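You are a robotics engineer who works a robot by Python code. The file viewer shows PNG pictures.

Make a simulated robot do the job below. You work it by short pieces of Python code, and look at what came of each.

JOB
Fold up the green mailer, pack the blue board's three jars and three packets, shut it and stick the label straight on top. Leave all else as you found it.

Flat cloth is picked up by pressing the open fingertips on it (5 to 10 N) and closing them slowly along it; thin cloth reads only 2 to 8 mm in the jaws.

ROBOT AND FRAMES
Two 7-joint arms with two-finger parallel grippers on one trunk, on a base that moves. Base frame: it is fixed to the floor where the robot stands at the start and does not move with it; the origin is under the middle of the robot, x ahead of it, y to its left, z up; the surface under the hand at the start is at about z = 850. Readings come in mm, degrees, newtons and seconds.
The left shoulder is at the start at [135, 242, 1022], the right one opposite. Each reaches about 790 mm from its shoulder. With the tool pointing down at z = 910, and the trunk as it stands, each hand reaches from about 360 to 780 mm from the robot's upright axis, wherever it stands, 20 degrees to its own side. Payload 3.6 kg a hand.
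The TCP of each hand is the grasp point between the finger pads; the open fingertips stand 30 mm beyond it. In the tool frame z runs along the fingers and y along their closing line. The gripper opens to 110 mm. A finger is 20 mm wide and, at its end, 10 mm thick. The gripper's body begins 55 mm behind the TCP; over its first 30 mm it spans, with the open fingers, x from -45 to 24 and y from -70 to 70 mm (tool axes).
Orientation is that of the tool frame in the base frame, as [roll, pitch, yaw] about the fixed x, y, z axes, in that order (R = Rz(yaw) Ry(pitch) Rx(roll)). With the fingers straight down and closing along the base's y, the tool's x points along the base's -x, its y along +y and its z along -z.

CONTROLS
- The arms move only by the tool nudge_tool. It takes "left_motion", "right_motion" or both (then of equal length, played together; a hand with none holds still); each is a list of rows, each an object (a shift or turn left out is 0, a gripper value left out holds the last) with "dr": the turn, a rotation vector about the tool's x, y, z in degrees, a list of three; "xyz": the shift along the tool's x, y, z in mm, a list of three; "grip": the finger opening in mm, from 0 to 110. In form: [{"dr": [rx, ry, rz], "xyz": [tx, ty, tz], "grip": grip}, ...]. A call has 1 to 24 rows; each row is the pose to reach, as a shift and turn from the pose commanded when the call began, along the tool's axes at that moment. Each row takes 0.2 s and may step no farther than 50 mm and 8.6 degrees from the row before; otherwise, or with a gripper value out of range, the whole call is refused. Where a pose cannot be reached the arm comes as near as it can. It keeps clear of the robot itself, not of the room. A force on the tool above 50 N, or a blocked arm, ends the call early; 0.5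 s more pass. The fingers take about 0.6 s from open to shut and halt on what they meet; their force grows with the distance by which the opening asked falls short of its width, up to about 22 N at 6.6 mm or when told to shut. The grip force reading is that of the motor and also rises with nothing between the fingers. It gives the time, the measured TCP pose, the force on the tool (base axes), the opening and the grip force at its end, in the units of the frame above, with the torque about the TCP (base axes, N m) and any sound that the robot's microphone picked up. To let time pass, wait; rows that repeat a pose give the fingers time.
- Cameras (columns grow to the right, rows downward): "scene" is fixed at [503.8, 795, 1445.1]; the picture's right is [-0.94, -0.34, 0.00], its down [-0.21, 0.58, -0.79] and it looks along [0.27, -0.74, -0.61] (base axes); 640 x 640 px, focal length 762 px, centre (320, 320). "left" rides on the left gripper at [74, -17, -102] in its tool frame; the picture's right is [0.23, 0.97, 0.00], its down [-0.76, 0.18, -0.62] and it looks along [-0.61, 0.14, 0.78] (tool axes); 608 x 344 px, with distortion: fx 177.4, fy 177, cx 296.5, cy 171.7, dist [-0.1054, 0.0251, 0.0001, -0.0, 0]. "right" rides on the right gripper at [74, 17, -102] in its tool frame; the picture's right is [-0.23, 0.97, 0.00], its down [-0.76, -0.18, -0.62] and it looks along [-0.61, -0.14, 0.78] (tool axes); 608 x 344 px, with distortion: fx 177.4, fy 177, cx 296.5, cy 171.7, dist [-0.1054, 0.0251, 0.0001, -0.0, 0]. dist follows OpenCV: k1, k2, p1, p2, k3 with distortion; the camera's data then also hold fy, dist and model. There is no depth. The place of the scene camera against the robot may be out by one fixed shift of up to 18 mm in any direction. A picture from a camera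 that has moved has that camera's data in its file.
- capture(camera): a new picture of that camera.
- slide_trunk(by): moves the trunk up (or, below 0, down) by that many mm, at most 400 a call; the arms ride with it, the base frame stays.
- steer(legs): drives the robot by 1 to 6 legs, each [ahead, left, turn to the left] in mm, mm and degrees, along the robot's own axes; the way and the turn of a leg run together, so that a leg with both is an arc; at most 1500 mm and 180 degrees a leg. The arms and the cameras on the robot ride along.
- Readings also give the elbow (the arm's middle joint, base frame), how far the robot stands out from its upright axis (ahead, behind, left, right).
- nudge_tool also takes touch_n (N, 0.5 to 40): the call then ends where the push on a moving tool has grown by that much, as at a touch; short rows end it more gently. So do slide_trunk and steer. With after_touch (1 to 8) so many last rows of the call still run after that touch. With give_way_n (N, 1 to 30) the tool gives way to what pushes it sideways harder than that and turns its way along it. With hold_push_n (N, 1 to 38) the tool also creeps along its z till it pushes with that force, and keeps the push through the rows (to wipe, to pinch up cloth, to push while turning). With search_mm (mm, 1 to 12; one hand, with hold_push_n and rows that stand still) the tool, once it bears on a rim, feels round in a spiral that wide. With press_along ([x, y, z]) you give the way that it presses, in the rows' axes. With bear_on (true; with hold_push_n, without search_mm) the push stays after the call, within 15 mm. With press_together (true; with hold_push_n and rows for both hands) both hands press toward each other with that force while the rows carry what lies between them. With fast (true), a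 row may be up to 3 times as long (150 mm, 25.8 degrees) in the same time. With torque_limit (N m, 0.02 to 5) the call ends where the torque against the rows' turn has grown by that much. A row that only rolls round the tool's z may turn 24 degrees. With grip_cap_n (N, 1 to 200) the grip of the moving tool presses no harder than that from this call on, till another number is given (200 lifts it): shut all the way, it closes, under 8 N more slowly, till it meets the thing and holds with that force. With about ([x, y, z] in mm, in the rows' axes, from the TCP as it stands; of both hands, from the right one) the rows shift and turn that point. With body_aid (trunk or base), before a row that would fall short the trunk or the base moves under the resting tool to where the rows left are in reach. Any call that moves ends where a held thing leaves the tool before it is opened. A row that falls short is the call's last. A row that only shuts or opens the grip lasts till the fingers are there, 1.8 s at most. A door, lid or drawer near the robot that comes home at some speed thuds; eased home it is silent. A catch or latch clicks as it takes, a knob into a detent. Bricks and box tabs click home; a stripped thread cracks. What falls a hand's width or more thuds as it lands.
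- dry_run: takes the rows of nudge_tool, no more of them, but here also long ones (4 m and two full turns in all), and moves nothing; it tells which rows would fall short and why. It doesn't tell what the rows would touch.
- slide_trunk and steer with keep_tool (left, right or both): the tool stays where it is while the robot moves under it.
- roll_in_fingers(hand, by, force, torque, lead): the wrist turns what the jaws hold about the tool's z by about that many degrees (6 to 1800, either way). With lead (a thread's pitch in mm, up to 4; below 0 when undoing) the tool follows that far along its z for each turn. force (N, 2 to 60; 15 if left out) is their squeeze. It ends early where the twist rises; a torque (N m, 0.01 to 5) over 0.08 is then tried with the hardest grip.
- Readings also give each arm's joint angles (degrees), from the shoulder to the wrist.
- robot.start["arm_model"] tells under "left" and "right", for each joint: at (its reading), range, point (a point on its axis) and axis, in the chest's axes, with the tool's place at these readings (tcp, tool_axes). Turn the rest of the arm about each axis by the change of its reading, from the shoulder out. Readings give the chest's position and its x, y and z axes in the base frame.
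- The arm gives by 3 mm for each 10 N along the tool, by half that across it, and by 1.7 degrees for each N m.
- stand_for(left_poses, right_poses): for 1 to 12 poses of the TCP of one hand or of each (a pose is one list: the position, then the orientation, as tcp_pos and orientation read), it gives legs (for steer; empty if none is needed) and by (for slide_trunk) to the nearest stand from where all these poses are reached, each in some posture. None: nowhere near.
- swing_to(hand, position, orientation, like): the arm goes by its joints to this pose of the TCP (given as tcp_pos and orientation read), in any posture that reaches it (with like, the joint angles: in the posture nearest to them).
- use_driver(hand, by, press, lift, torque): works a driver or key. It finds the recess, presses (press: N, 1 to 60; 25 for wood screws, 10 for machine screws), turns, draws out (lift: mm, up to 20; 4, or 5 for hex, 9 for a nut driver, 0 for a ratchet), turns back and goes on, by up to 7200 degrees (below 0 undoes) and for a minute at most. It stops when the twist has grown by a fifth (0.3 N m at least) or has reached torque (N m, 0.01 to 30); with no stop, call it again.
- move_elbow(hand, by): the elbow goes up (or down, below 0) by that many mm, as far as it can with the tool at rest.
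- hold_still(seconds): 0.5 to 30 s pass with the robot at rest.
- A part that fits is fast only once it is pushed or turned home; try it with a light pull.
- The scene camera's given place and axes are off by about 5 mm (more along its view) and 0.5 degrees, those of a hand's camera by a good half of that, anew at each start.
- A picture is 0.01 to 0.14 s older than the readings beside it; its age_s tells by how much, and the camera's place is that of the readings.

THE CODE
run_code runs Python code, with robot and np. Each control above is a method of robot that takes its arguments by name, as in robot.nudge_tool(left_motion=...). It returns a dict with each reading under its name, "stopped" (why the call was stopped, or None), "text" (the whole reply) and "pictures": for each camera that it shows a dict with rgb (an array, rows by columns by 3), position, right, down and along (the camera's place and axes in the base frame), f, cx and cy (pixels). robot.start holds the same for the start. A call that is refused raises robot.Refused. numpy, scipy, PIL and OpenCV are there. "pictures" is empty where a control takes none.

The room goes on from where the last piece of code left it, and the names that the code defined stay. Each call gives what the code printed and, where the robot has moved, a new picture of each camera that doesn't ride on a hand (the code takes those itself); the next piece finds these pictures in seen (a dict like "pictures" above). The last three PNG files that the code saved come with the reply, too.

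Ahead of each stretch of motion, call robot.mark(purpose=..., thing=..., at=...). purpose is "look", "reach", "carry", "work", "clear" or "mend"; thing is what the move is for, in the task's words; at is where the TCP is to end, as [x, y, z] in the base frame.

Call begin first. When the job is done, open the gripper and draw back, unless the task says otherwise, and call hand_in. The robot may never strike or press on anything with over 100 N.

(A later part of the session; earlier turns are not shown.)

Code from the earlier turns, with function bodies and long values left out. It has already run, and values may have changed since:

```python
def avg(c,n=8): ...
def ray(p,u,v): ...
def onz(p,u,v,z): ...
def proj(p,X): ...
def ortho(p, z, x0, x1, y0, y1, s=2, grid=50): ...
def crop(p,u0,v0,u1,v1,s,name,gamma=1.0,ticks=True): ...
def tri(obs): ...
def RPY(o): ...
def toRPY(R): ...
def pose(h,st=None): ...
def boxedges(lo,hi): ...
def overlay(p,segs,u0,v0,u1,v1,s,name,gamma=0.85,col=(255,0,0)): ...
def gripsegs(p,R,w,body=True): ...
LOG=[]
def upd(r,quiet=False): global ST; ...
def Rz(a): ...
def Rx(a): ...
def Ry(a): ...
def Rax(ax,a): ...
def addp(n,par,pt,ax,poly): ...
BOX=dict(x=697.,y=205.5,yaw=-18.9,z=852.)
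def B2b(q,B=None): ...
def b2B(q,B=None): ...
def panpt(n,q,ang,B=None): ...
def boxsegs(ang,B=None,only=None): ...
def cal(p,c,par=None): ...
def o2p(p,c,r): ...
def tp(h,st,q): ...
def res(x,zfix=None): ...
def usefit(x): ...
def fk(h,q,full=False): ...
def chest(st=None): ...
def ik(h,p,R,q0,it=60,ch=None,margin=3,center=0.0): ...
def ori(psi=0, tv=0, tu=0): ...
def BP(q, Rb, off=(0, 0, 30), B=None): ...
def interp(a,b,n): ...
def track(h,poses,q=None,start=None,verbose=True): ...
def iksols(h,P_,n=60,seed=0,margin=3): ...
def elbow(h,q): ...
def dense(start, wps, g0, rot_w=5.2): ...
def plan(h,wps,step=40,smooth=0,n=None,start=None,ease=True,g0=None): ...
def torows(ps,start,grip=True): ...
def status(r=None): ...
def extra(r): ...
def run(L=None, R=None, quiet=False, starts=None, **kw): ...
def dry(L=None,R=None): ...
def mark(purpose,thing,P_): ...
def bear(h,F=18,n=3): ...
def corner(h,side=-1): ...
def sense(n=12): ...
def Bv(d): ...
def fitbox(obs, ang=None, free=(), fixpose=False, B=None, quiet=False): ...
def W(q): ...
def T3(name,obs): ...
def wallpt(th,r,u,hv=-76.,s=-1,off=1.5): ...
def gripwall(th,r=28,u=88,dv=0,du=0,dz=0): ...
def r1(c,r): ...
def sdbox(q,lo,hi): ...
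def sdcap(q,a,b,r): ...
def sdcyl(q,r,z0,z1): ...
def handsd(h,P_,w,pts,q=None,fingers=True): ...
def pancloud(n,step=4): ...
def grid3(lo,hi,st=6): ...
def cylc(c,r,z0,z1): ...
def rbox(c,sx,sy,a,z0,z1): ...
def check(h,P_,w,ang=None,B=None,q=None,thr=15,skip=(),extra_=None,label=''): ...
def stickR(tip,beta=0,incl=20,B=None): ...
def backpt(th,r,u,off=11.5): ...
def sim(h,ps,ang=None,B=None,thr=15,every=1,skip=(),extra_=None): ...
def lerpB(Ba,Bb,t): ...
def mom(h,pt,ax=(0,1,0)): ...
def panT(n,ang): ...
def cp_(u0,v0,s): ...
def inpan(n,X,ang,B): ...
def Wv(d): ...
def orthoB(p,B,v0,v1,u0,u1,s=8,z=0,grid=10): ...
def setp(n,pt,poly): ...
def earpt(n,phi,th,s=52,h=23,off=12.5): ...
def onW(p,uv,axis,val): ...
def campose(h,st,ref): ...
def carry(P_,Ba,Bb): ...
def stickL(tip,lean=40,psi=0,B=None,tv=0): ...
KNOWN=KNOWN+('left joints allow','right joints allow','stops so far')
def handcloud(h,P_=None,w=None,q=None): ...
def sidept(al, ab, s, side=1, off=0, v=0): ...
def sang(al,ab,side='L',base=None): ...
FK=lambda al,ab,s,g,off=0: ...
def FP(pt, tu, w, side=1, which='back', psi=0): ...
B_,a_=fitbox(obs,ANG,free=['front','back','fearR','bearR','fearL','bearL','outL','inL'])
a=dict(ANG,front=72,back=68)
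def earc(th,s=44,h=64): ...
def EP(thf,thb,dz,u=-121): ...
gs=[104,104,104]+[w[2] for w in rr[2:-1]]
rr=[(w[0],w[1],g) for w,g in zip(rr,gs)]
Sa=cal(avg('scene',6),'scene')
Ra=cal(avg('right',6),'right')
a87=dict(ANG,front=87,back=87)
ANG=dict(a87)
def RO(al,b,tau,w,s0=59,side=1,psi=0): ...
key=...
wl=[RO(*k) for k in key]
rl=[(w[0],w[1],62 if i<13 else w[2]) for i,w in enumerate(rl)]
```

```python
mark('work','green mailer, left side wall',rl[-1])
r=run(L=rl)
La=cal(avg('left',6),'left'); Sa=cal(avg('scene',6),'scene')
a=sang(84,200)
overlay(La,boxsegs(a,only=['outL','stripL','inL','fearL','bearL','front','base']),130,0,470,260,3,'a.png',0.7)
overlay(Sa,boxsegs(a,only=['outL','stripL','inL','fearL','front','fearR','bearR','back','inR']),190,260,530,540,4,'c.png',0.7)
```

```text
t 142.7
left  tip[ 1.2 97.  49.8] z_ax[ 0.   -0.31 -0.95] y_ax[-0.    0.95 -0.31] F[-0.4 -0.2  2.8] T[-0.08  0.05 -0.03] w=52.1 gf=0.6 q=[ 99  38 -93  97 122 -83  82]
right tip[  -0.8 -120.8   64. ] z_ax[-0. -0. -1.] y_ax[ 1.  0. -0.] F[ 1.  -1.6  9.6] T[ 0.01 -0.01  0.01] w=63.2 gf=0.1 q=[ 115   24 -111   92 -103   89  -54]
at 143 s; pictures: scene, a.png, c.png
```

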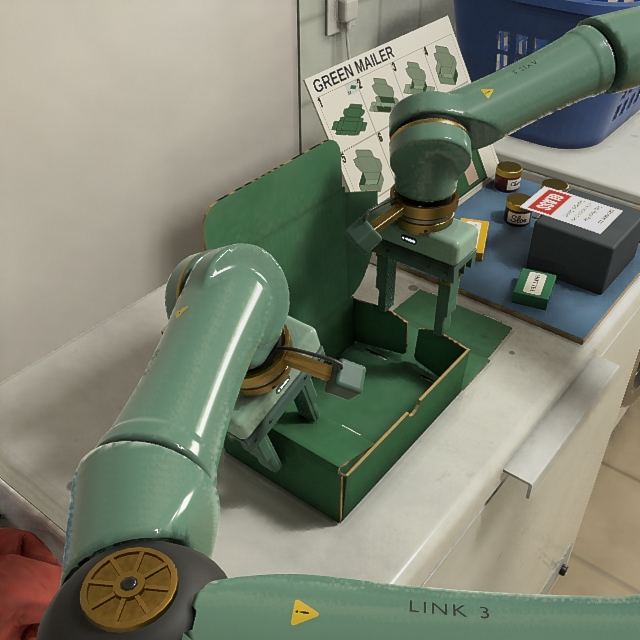

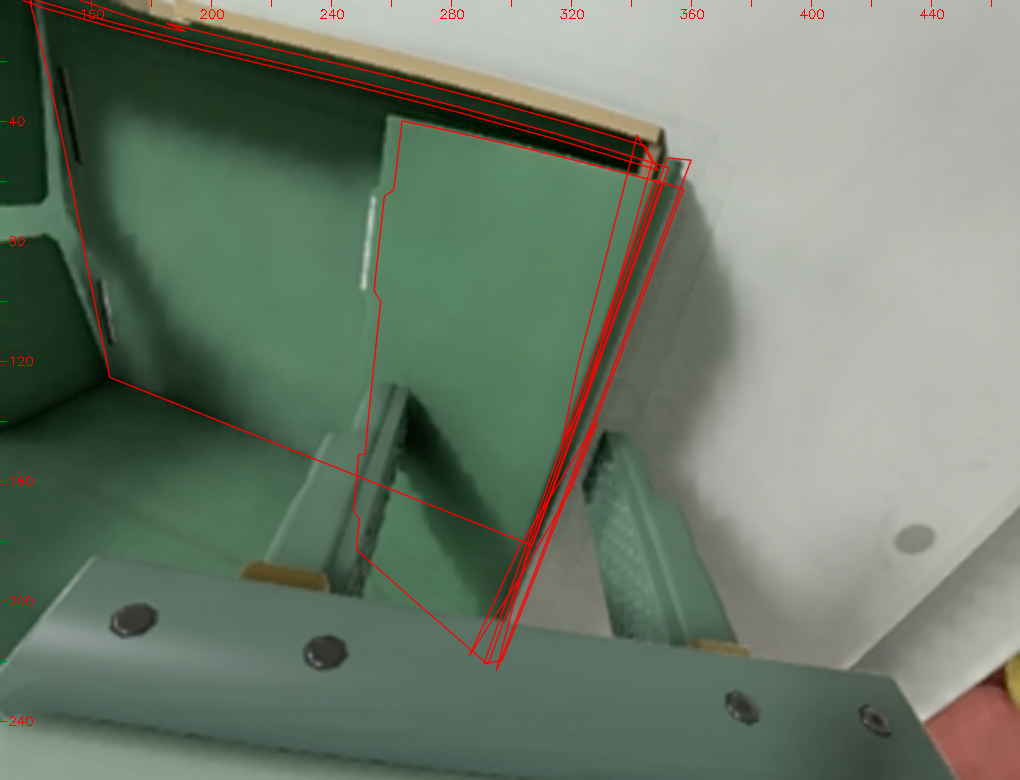

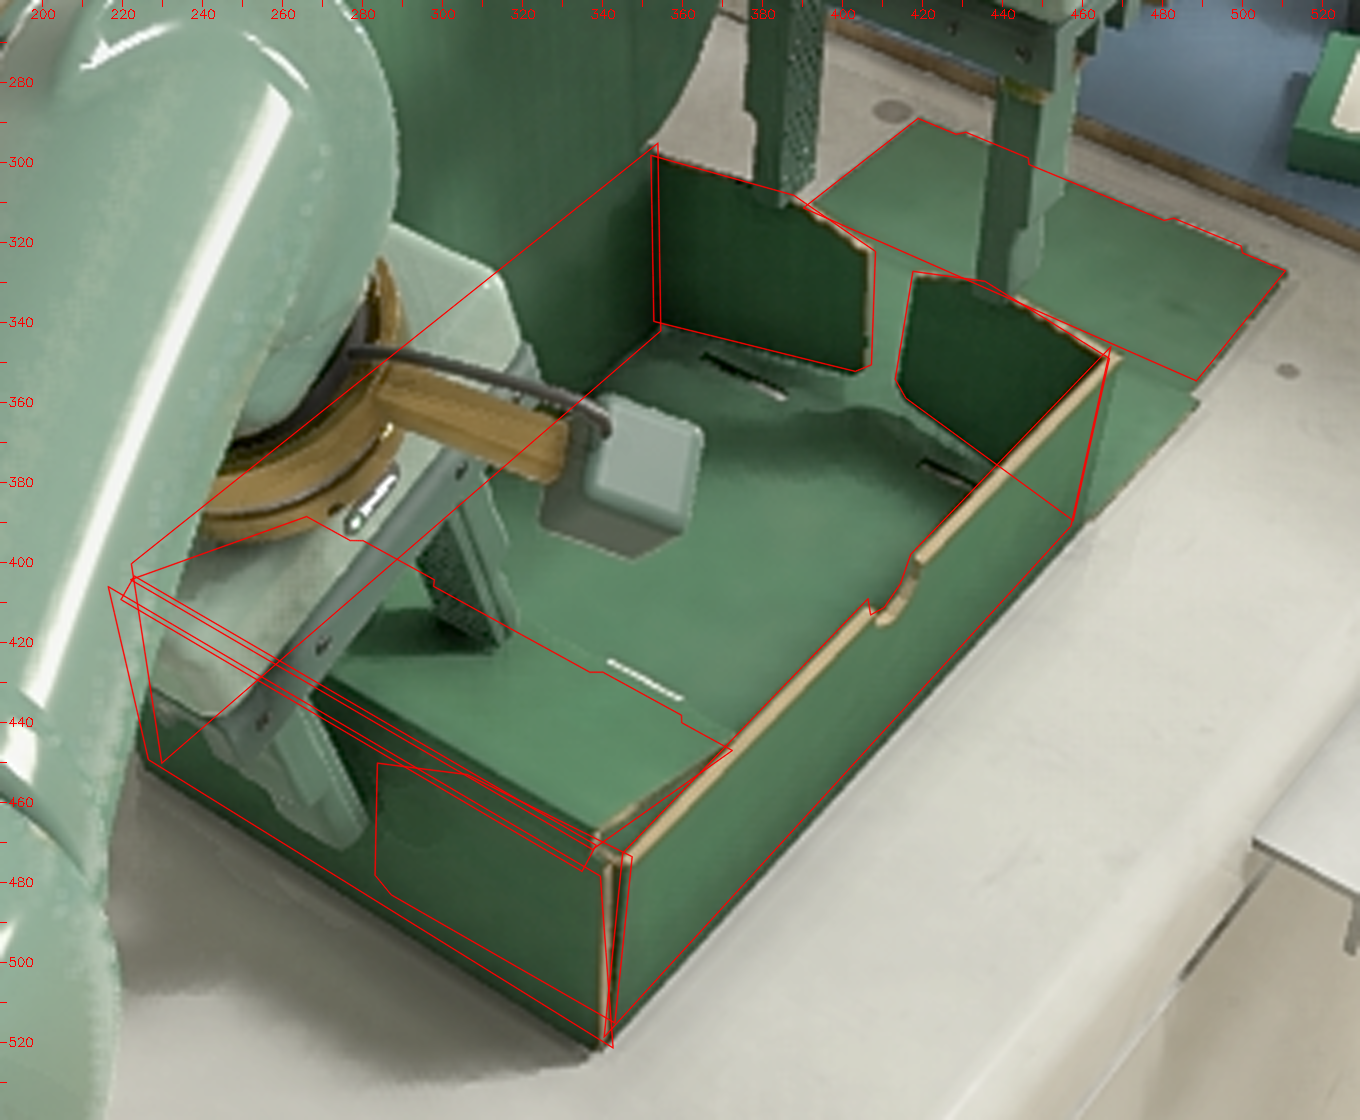

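```python
def pinchw(al,b,tau,s=46,side=1,psi=0):
    pi_=sidept(al,b,s,1,1.5); t=np.radians(tau); a_=np.radians(al)
    n=np.array([np.sin(a_),-np.cos(a_)]); d=np.array([np.cos(t),-np.sin(t)])
    w=(1.5-(pi_[1:]-[115.7,-1.4])@n)/(d@n)
    return (*BP(pi_*[1,side,1],ori(psi,0,side*tau),off=(0,-side*w/2,30)),w)
key=[(86.5,208,16),(87,218,13),(88,229,10),(88.5,240,7),(89,250,4),(89.5,259,1.5),(90,266,0),(90,270,0)]
wl=[pinchw(*k) for k in key]
gs=[52]+[w[2] for w in wl[:-1]]+[6,6]
wl=wl+[wl[-1]]*2
rl=[(w[0],w[1],g) for w,g in zip(wl,gs)]
for w in rl: print(b2B(w[0]+30*w[1][:,2]).round(1),round(w[2],1),end='; ')
mark('work','green mailer, left inner wall',rl[-1])
r=run(L=rl)
print(r['text'][-400:])
La=cal(avg('left',6),'left'); Sa=cal(avg('scene',6),'scene'); Ra=cal(avg('right',6),'right')
a=sang(90,270)
crop(La,130,0,470,260,3,'a.png',0.7)
crop(Sa,190,260,530,540,4,'c.png',0.7); crop(Ra,0,0,608,344,2,'b.png',0.7)
```

```text
[ 0.  96.3 44.1] 52; [ 0.  97.7 38.5] 48.4; [ 0.  99.5 32.9] 43.9; [  0.  102.4  28.4] 38.2; [  0.  105.5  25.2] 31.3; [  0.  108.4  23.2] 24.4; [  0.  110.8  22. ] 17.9; [  0.  112.4  21.6] 12.8; [  0.  112.4  21.6] 6; [  0.  112.4  21.6] 6; t 144.8
left  tip[ -0.3 112.6  22.9] z_ax[-0.01 -0.   -1.  ] y_ax[ 0.  1. -0.] F[-1.3 -3.4  1.9] T[-0.14  0.01 -0.04] w=14.1 gf=13.6 q=[ 103   29 -102   93  120  -94   93]
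right tip[  -0.9 -120.9   63.8] z_ax[-0. -0. -1.] y_ax[ 1.  0. -0.] F[ 1.1 -0.4 10.3] T[-0.    0.01  0.03] w=64.1 gf=0.1 q=[ 115   24 -111   92 -103   89  -54]

right_elbow: [413.3, -60.3, 1205.6]
left joints allow a turn about the tool's z of: [290.0, -100.0]
trunk travel left (down, up): [-260.0, 503.0]
robot x, y, heading: [160.9, 385.6, -18.6]
stands out: [585.0, 274.0, 437.0, 417.0]
chest position: [228.0, 365.3, 1147.7]
chest axes: [[0.9316, -0.3129, -0.1851], [0.3184, 0.9479, 0.0003], [0.1754, -0.0592, 0.9827]]
stops so far: 1, the hardest at 63 N
at 146 s; pictures: scene, a.png, c.png, b.png
```

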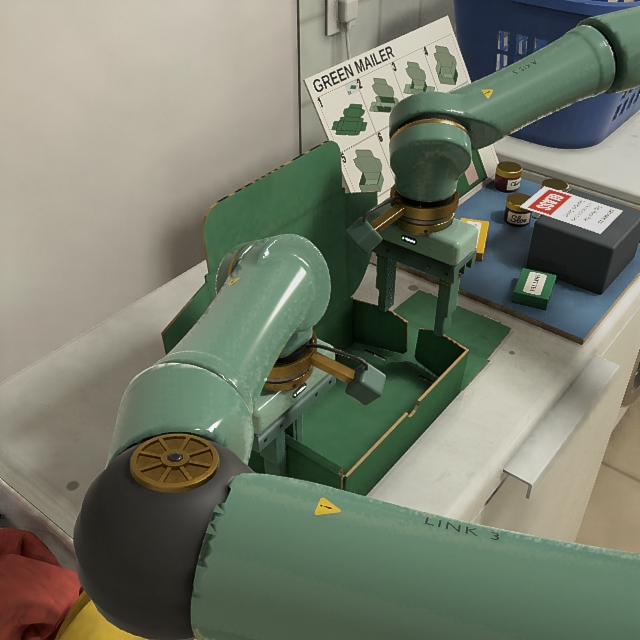

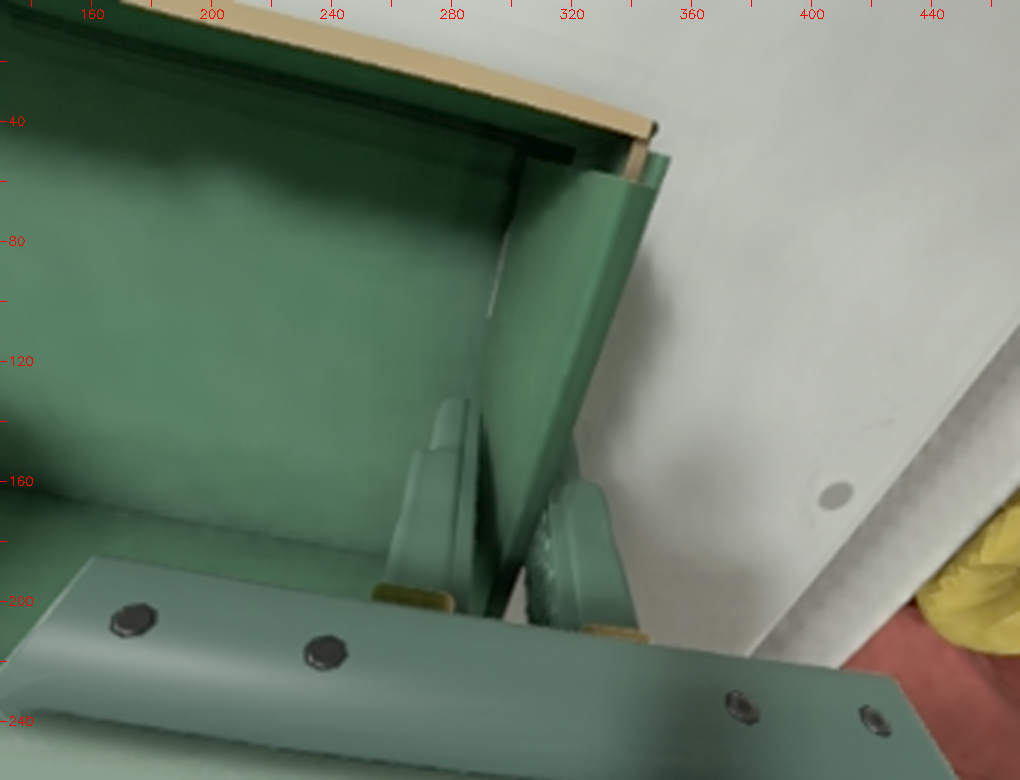

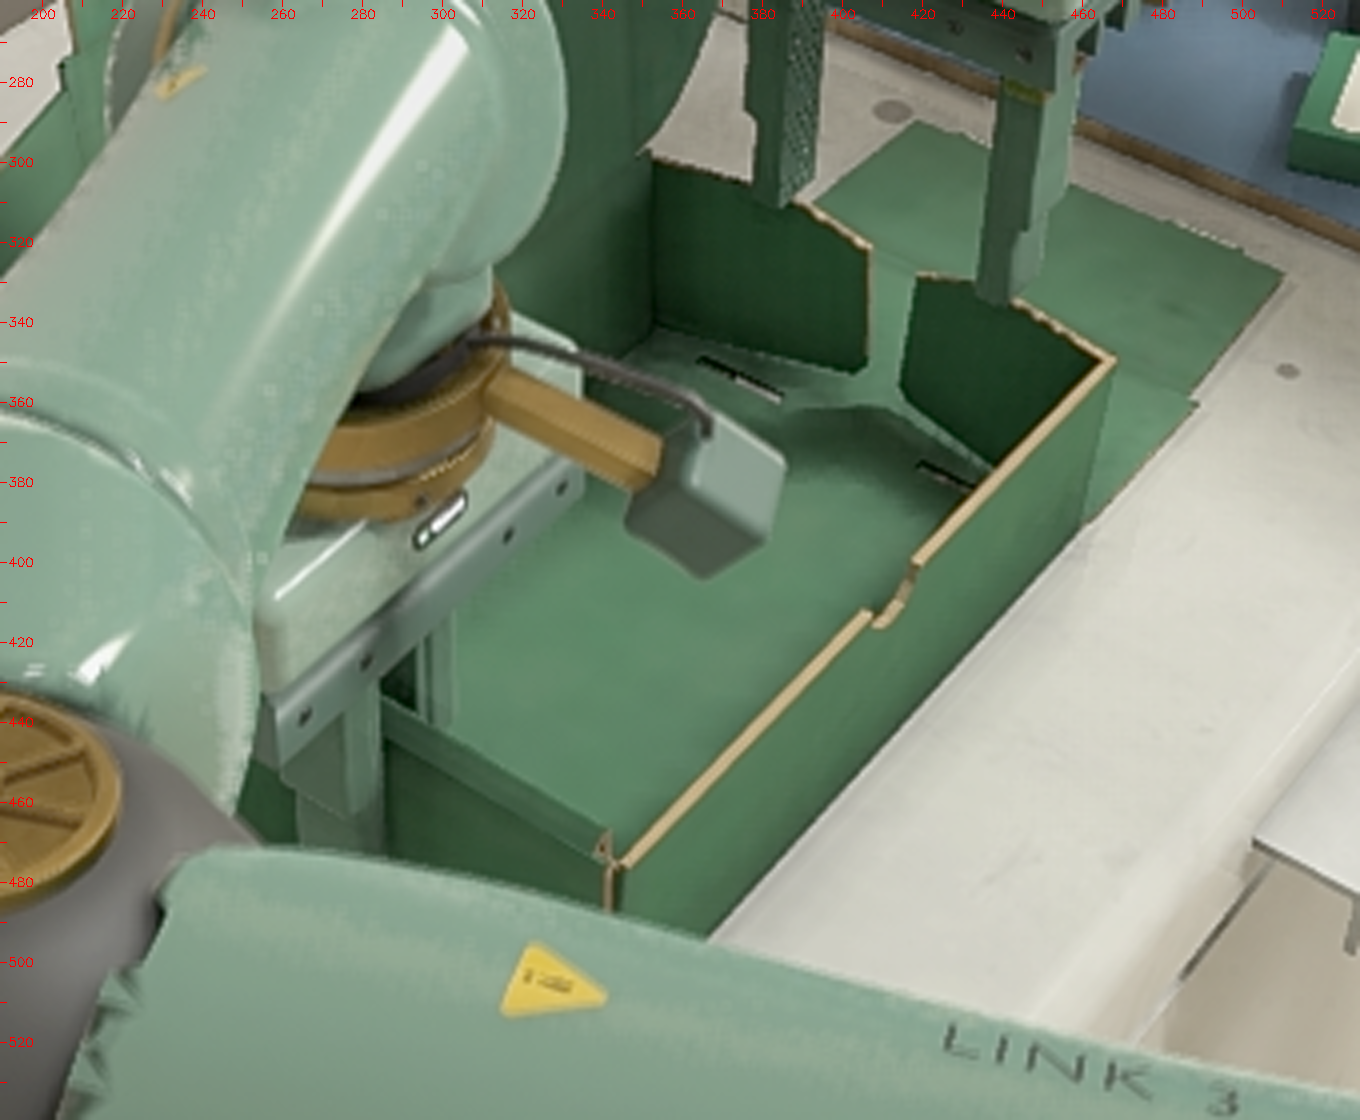

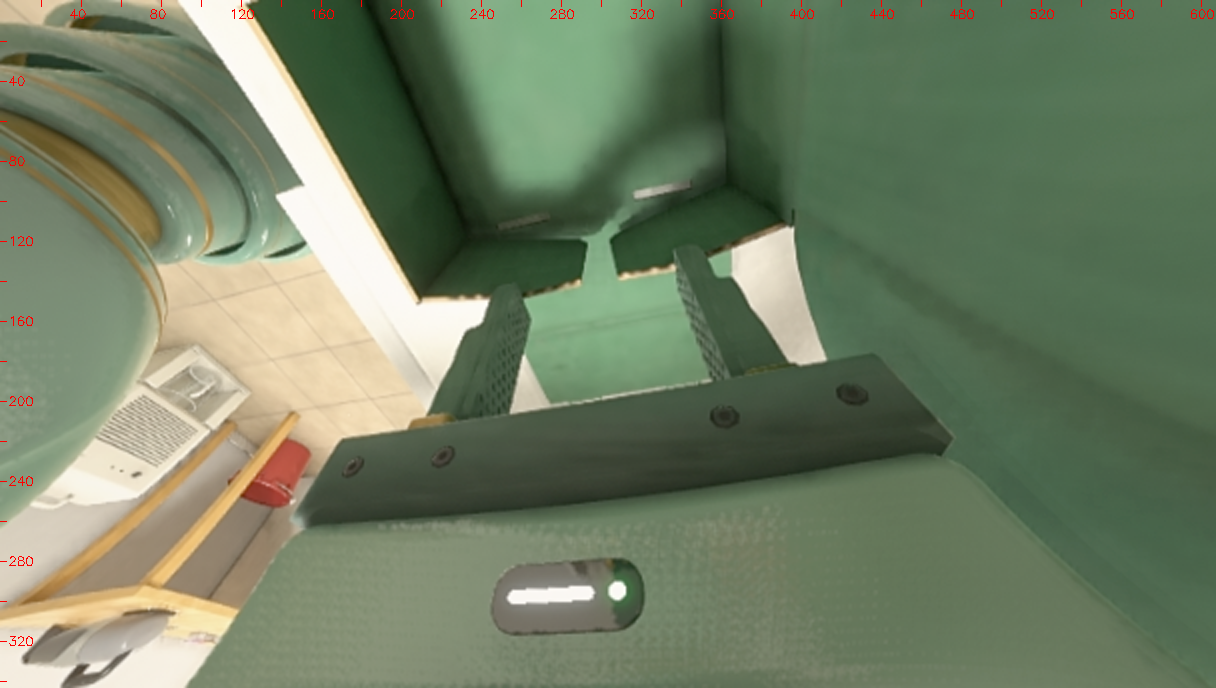

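```python
r=upd(robot.hold_still(seconds=0.5)); print(extra(r)); status()
La=cal(avg('left',8),'left'); Sa=cal(avg('scene',8),'scene')
overlay(La,boxsegs(sang(90,270),only=['outL','stripL','inL','base']),260,30,370,210,6,'a.png',0.6)
crop(La,260,30,370,210,6,'b.png',0.6); crop(Sa,270,410,370,500,10,'c.png',0.6)
```

```text
[]
left  tip[ -1.  114.7  23.3] z_ax[-0. -0. -1.] y_ax[-0.  1.  0.] F[-1.5  2.5  0.6] T[ 0.01 -0.01 -0.07] w=9.1 gf=9.9 q=[ 104   29 -103   93  120  -94   93]
right tip[  -0.9 -120.9   63.7] z_ax[-0. -0. -1.] y_ax[ 1.  0. -0.] F[ 0.5 -2.  10.1] T[-0.02 -0.02  0.02] w=63.7 gf=0.1 q=[ 115   24 -111   92 -103   89  -54]
at 147 s; pictures: scene, a.png, b.png, c.png
```

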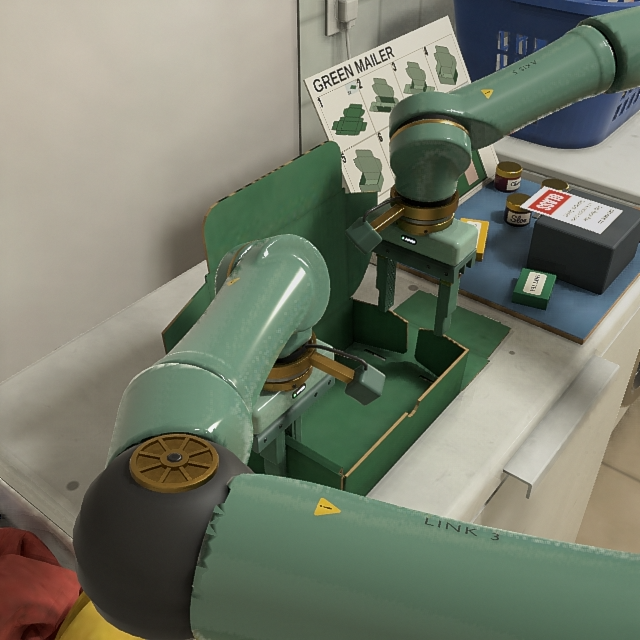

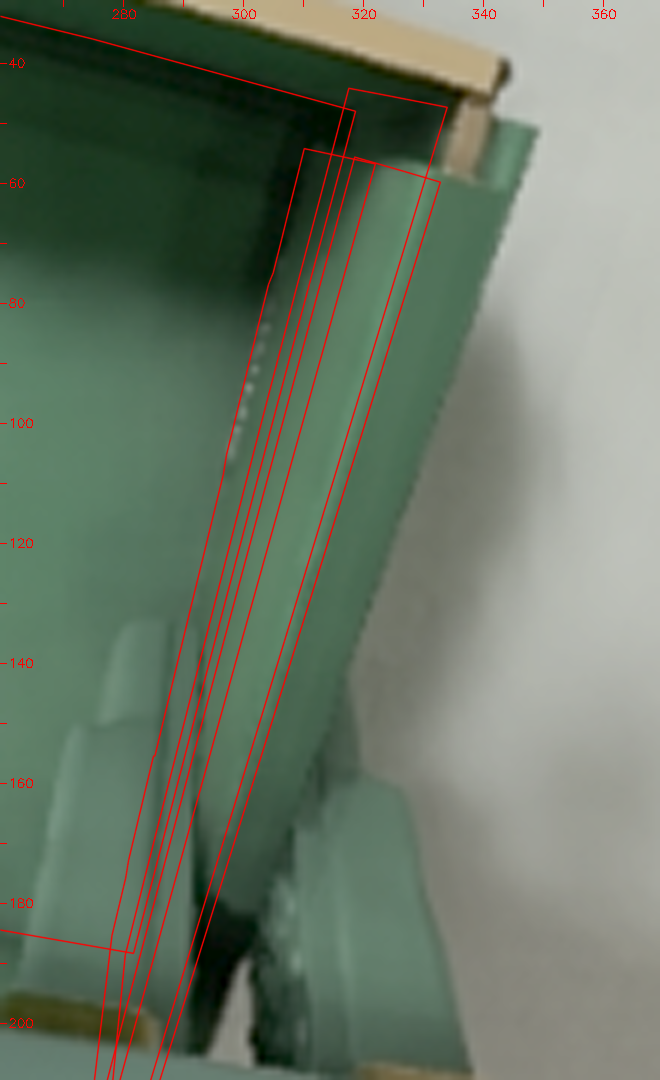

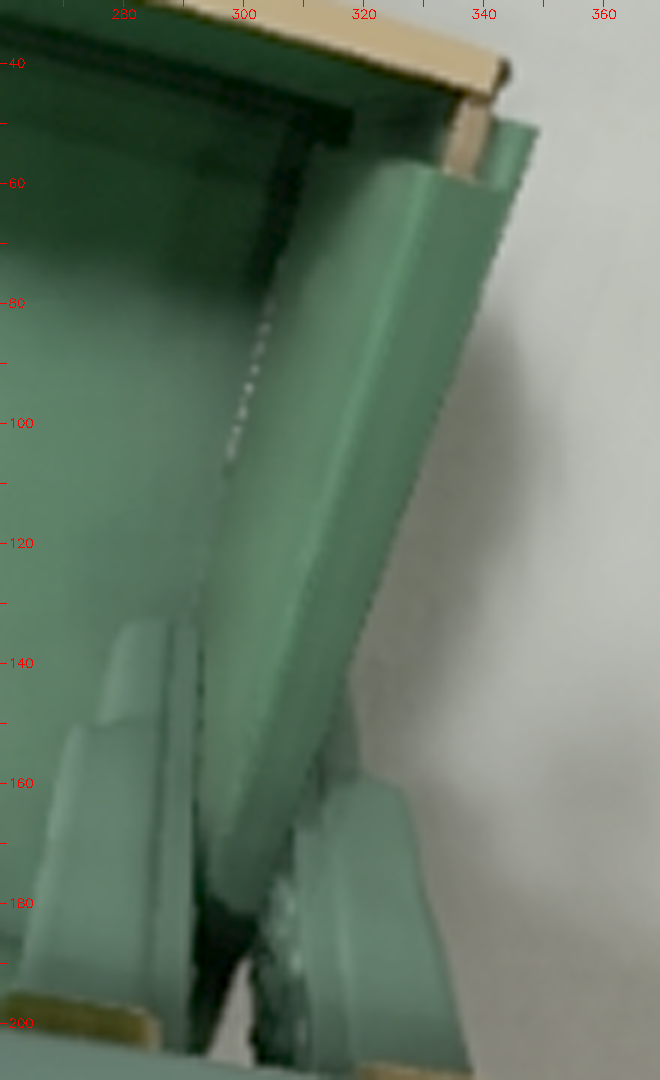

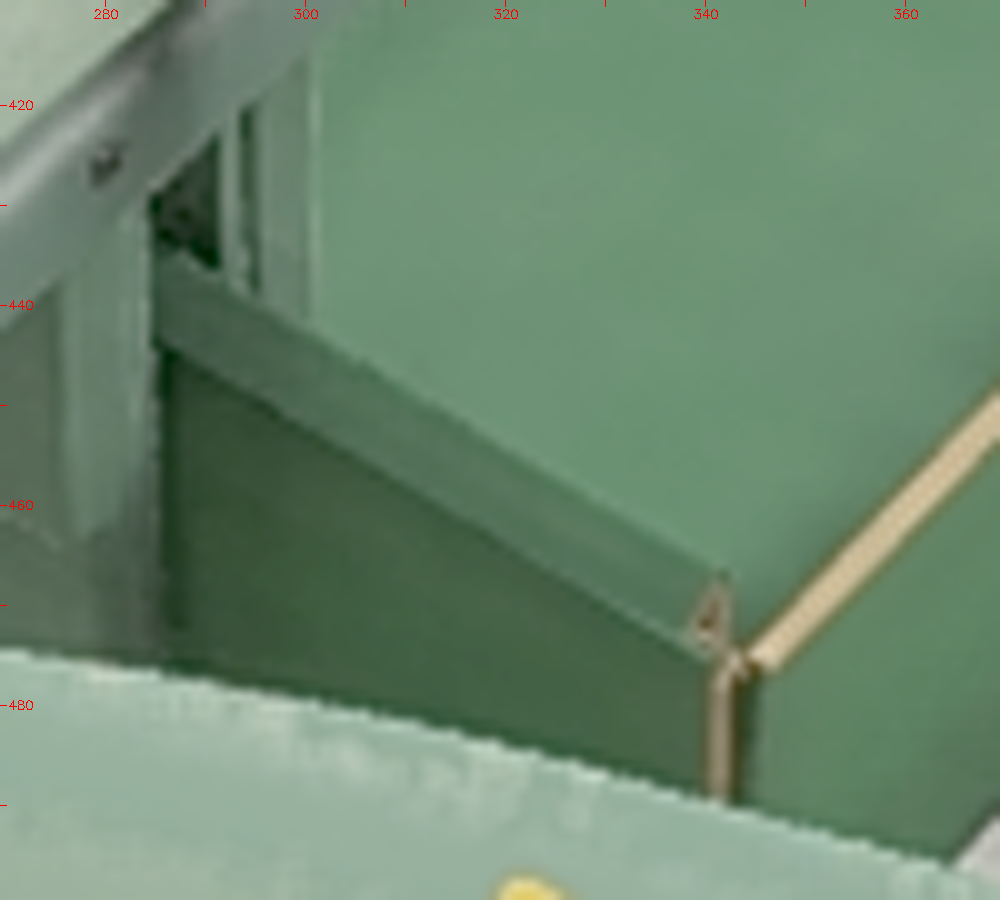

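```python
B_=dict(BOX); d=B2b([0,2,0])-B2b([0,0,0]); B_['x']+=d[0]; B_['y']+=d[1]
Sa=cal(avg('scene',16),'scene')
def prof(n,v,u0,u1,a,B,col):
    P_=[panpt(n,(v,u,z),a,B) for u,z in((u0,0),(u1,0),(u1,-3),(u0,-3))]
    return [(P_[i],P_[(i+1)%4],col) for i in range(4)]
for nm,s in(('a.png',90),('b.png',60)):
    a=dict(ANG,outL=90,stripL=s,inL=180-s)
    sg=prof('outL',-75.7,115.7,184.7,a,B_,(255,0,0))+prof('stripL',-71,184.7,191.3,a,B_,(0,0,255))+prof('inL',-71,191.3,220,a,B_,(255,0,255))
    overlay(Sa,sg,325,455,360,495,22,nm,0.6)
crop(Sa,325,455,360,495,22,'c.png',0.6)
```

```text
at 147 s; pictures: a.png, b.png, c.png
```

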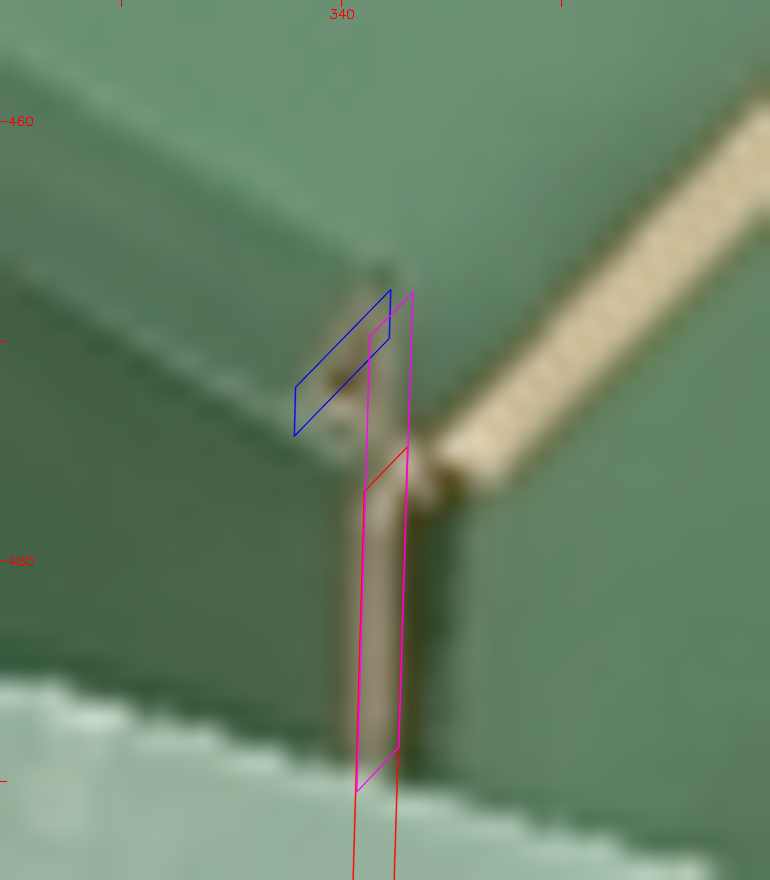

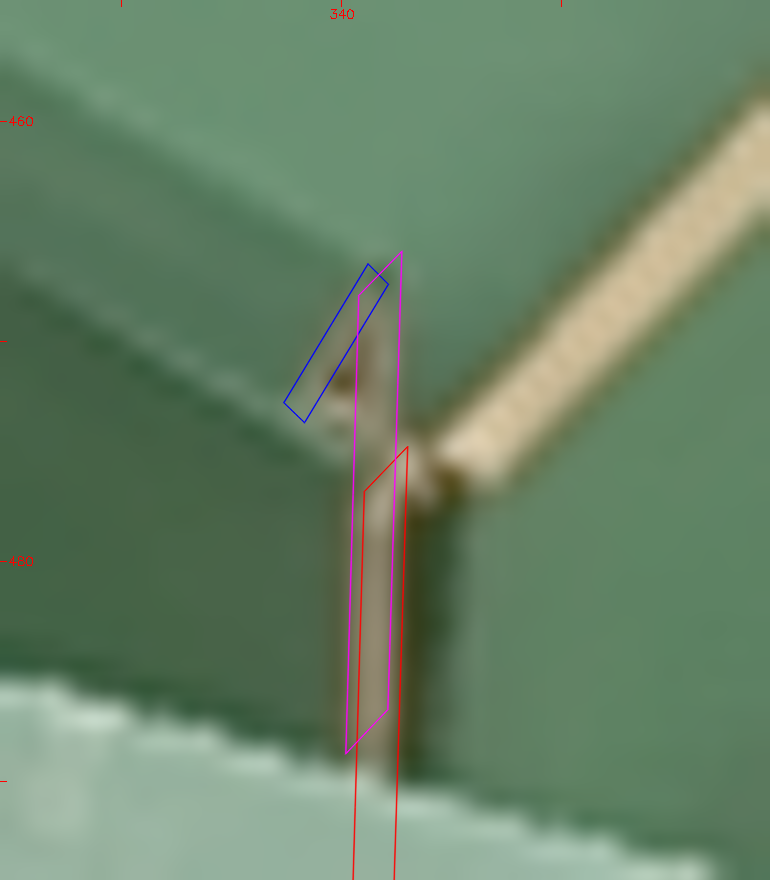

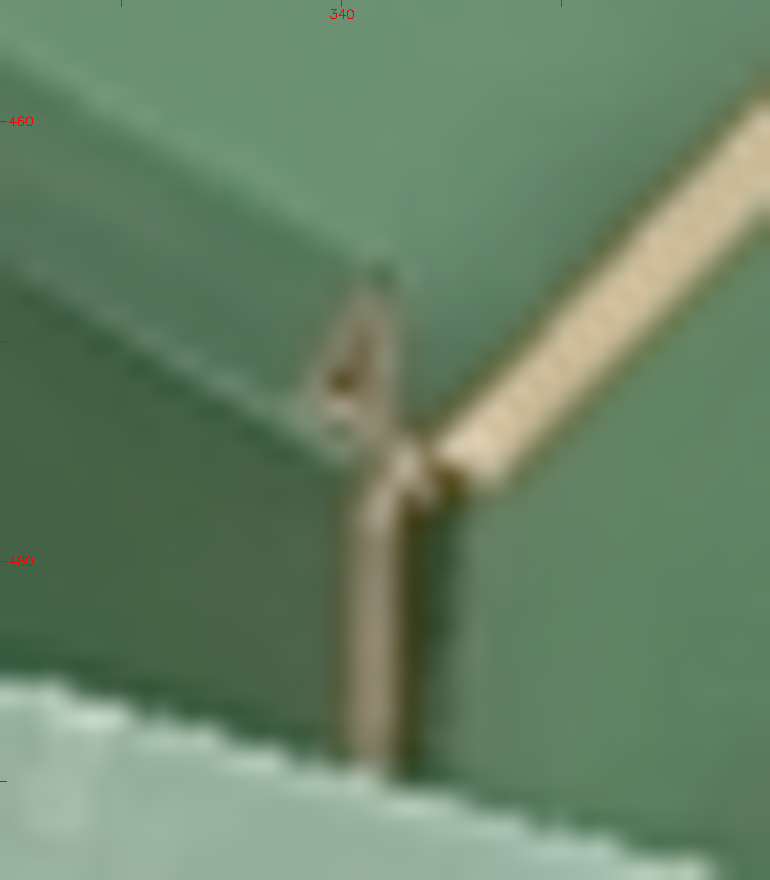

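```python
BOX.update(B_)
p,R=pose('left'); rl=[(p+[0,0,-d],R,None) for d in(2.5,5,7.5,10,12,12)]
mark('work','green mailer, left inner wall',rl[-1])
r=run(L=rl,touch_n=30)
La=cal(avg('left',6),'left'); Sa=cal(avg('scene',12),'scene')
crop(La,260,30,370,210,6,'b.png',0.6); crop(Sa,325,455,360,495,22,'c.png',0.6)
```

```text
t 148.8
left  tip[  0.6 113.1  13.4] z_ax[ 0.  0. -1.] y_ax[0. 1. 0.] F[ 1.5  5.9 10.9] T[ 0.06  0.02 -0.08] w=9.0 gf=9.7 q=[ 102   29 -103   93  119  -93   92]
right tip[  -1.  -122.7   63.7] z_ax[-0. -0. -1.] y_ax[ 1.  0. -0.] F[ 0.6 -1.1  8.8] T[0.   0.09 0.03] w=63.3 gf=0.0 q=[ 115   24 -111   92 -103   89  -54]
at 149 s; pictures: scene, b.png, c.png
```

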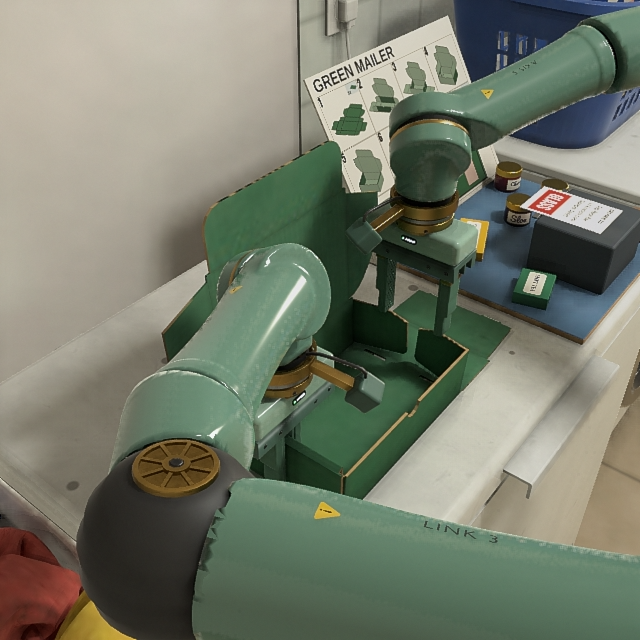

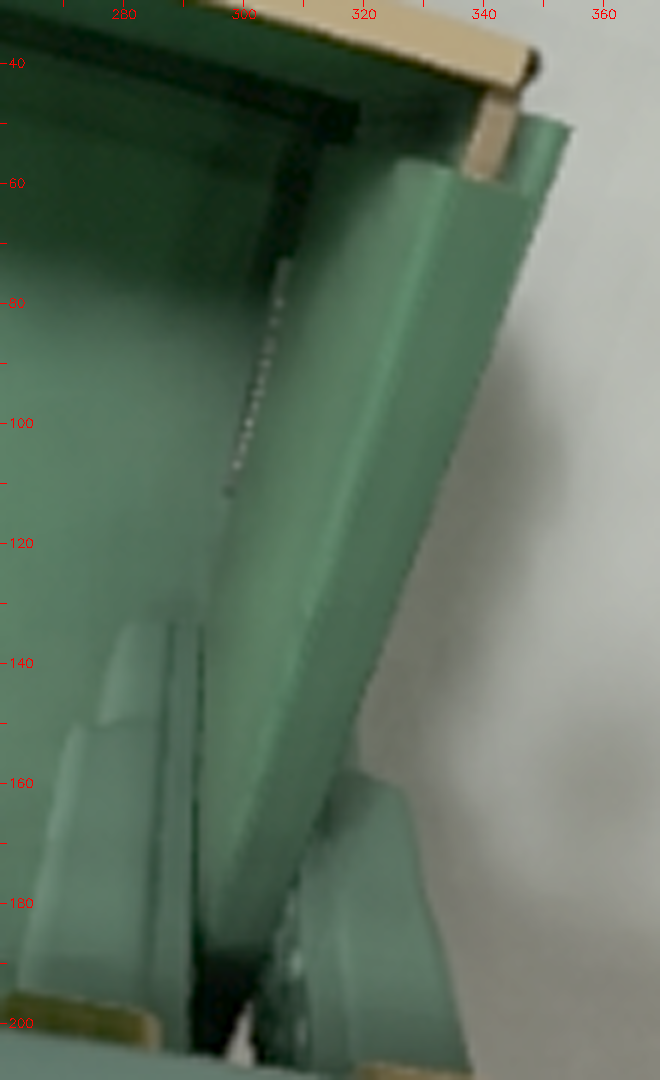

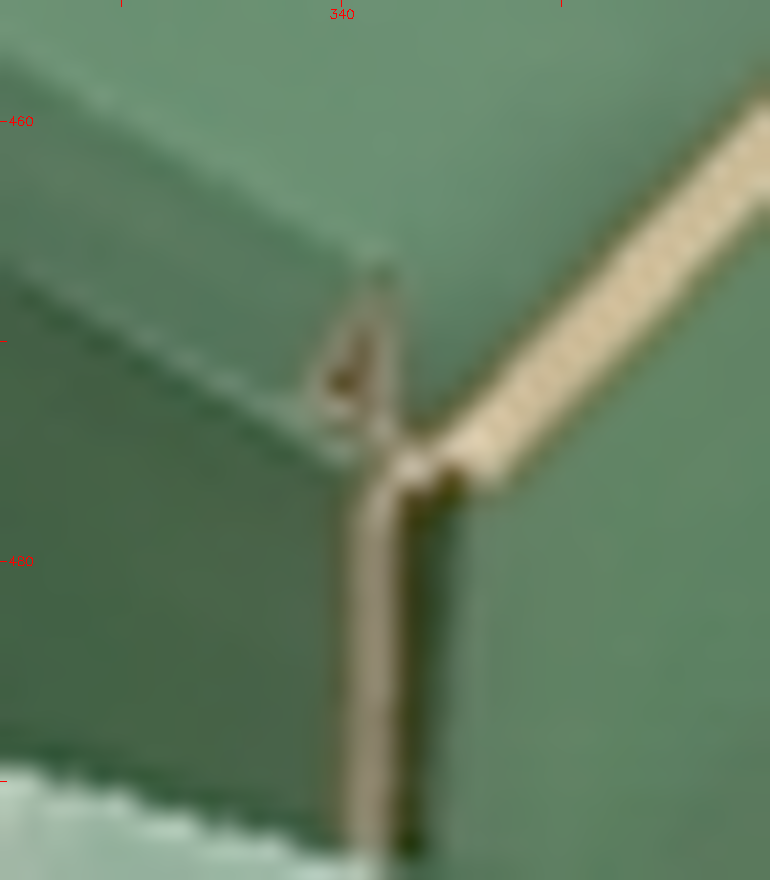

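```python
La=cal(avg('left',30),'left'); Sa=cal(avg('scene',12),'scene'); Ra=cal(avg('right',8),'right')
def enh(p,u0,v0,u1,v1,s,name,lo=None,hi=None,g=0.6):
    a=p['rgb'][v0:v1,u0:u1].astype(float); lo=np.percentile(a,0.5) if lo is None else lo; hi=np.percentile(a,97) if hi is None else hi
    q=dict(p); b=p['rgb'].astype(float); q['rgb']=(255*np.clip((b-lo)/(hi-lo),0,1)**g).astype(np.uint8); crop(q,u0,v0,u1,v1,s,name); return q
q=enh(La,280,30,360,130,12,'a.png',hi=130)
a=dict(ANG,outL=90,stripL=62,inL=118)
sl=[B2b([v,u,0]) for v,u in((-54,107.3),(-54,111.7),(-24,111.7),(-24,107.3))]
sg=boxsegs(a,only=['inL','base','front','fearL'])+[(sl[i],sl[(i+1)%4],(0,0,255)) for i in range(4)]
overlay(q,sg,280,30,360,130,12,'b.png',1.0)
overlay(Sa,boxsegs(a,only=['outL','stripL','front','fearR','bearR','inR']),260,270,530,510,4,'c.png',0.7)
```

```text
at 149 s; pictures: a.png, b.png, c.png
```

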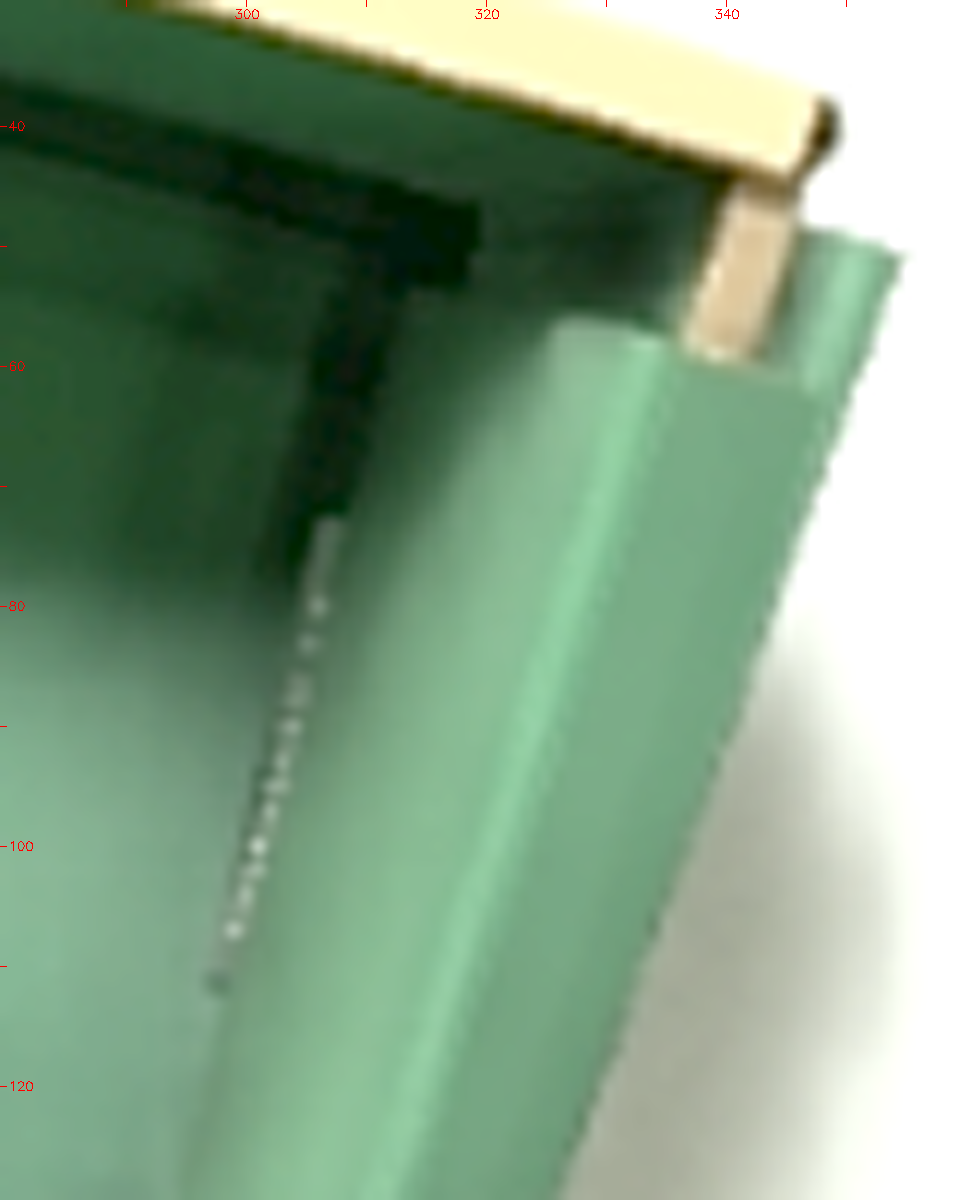

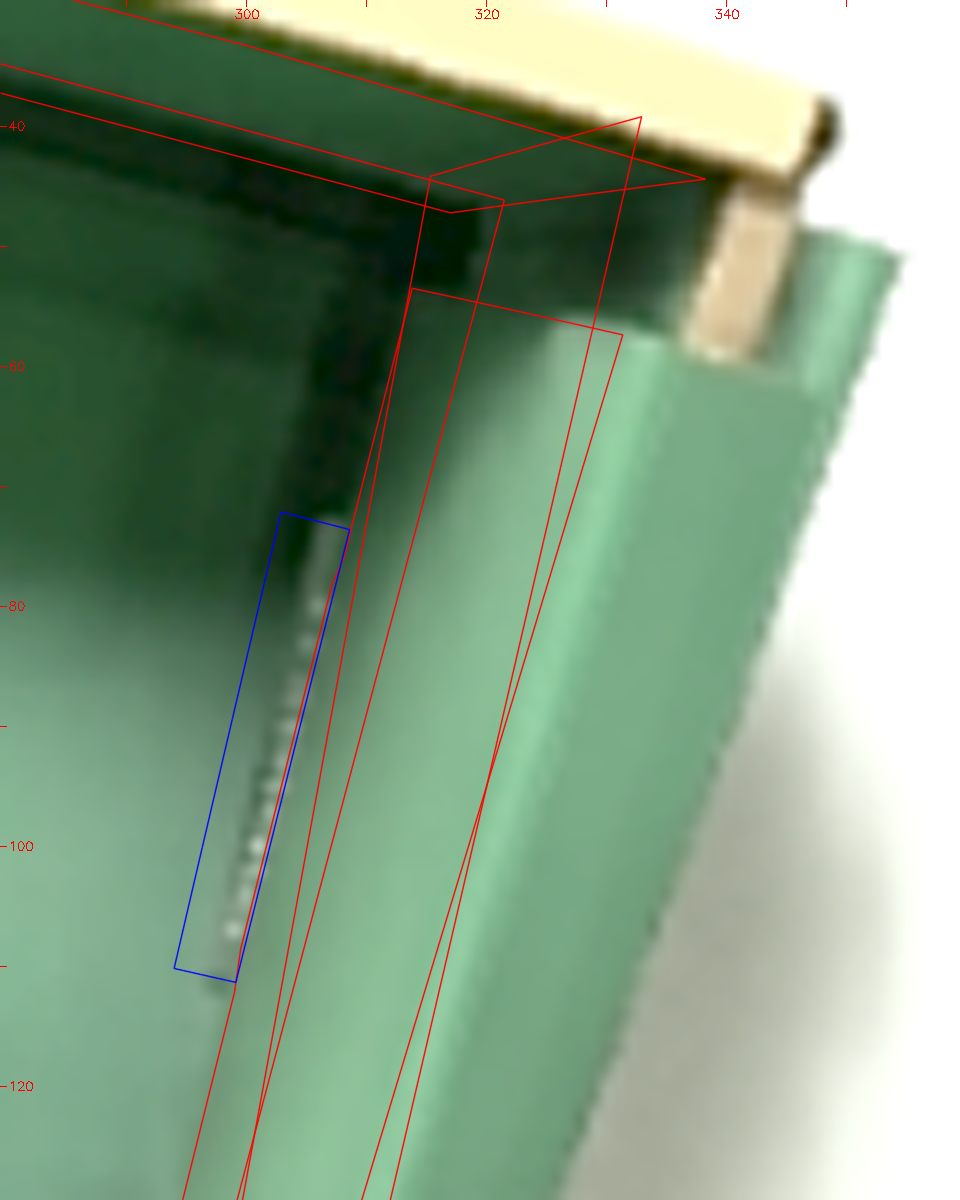

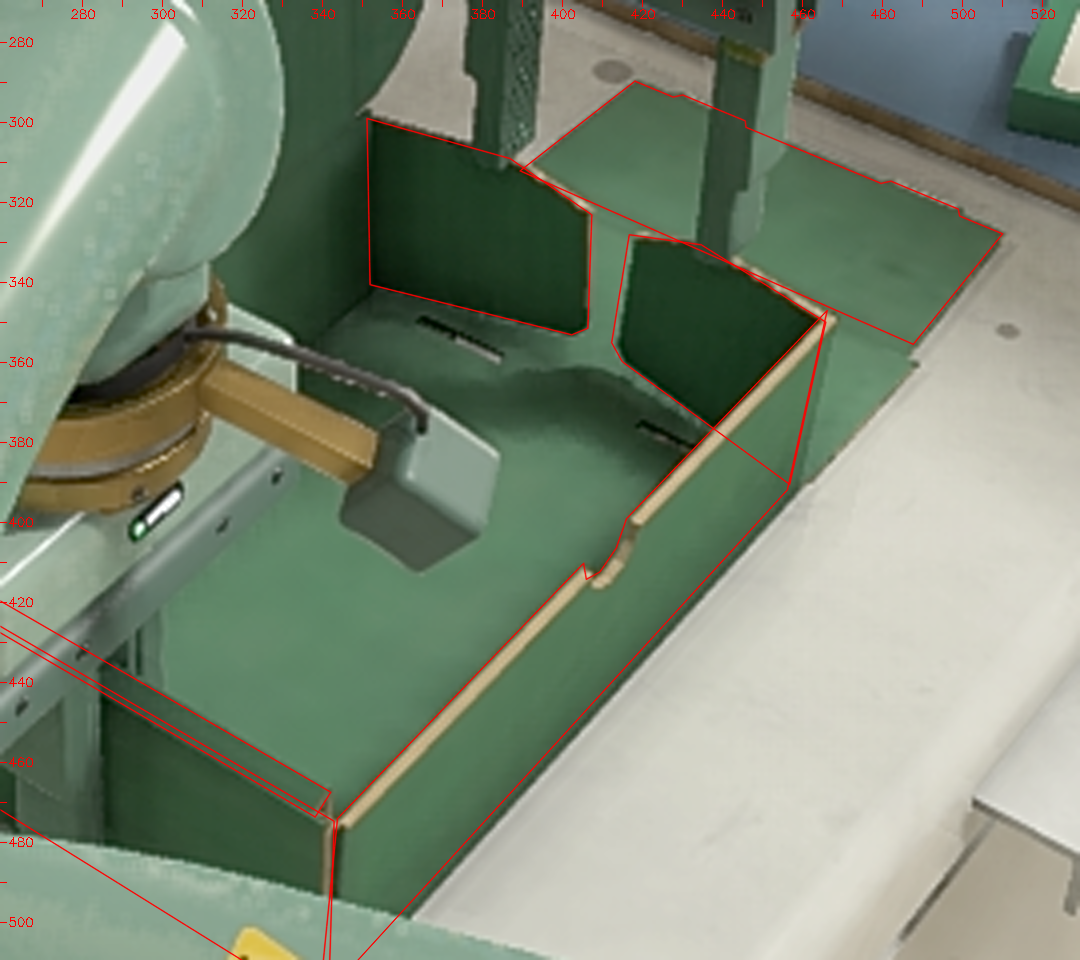

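```python
print(KNOWN)
import re
print([ (l['time'],x) for l in LOG for x in l['text'].split('\n') if re.search('click|sound|heard|thud',x)])
print(LOG[-1].keys()); print(LOG[-1]['text'][:700])
```

```text
('time', 'left_', 'right_', 'trunk travel', 'robot x', 'stands out', 'chest ', 'left joints allow', 'right joints allow', 'stops so far')
[]
dict_keys(['stopped', 'text', 'time', 'left_tcp_pos', 'left_orientation', 'left_contact_force', 'left_torque', 'left_width', 'left_gripper_force', 'left_joint angles', 'left_elbow', 'right_tcp_pos', 'right_orientation', 'right_contact_force', 'right_torque', 'right_width', 'right_gripper_force', 'right_joint angles', 'right_elbow', "left joints allow a turn about the tool's z of", 'trunk travel left (down, up)', 'robot x, y, heading', 'stands out', 'chest position', 'chest axes', 'stops so far'])
time: 148.8
left_tcp_pos: [702.5, 342.0, 896.0]
left_orientation: [179.8, 0.2, 162.2]
left_contact_force: [3.2, 5.2, 10.9]
left_torque: [0.06, 0.0, -0.08]
left_width: 9.0
left_gripper_force: 9.7
left_joint angles: [102.5, 29.0, -102.8, 93.0, 118.8, -93.4, 92.5]
left_elbow: [637.8, 615.2, 1144.3]
right_tcp_pos: [629.5, 118.0, 946.3]
right_orientation: [-179.9, 0.1, 72.3]
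right_contact_force: [0.2, -1.2, 8.8]
right_torque: [0.03, 0.09, 0.03]
right_width: 63.3
right_gripper_force: 0.0
right_joint angles: [114.9, 24.0, -111.3, 91.5, -103.0, 89.0, -53.8]
right_elbow: [412.4, -61.0, 1208.1]
left joints allow a turn about the tool's z of: [280.0, -100.0]
trunk travel left (down, up): [-260.0, 503.0
at 149 s; pictures: none, as the robot has not moved
```

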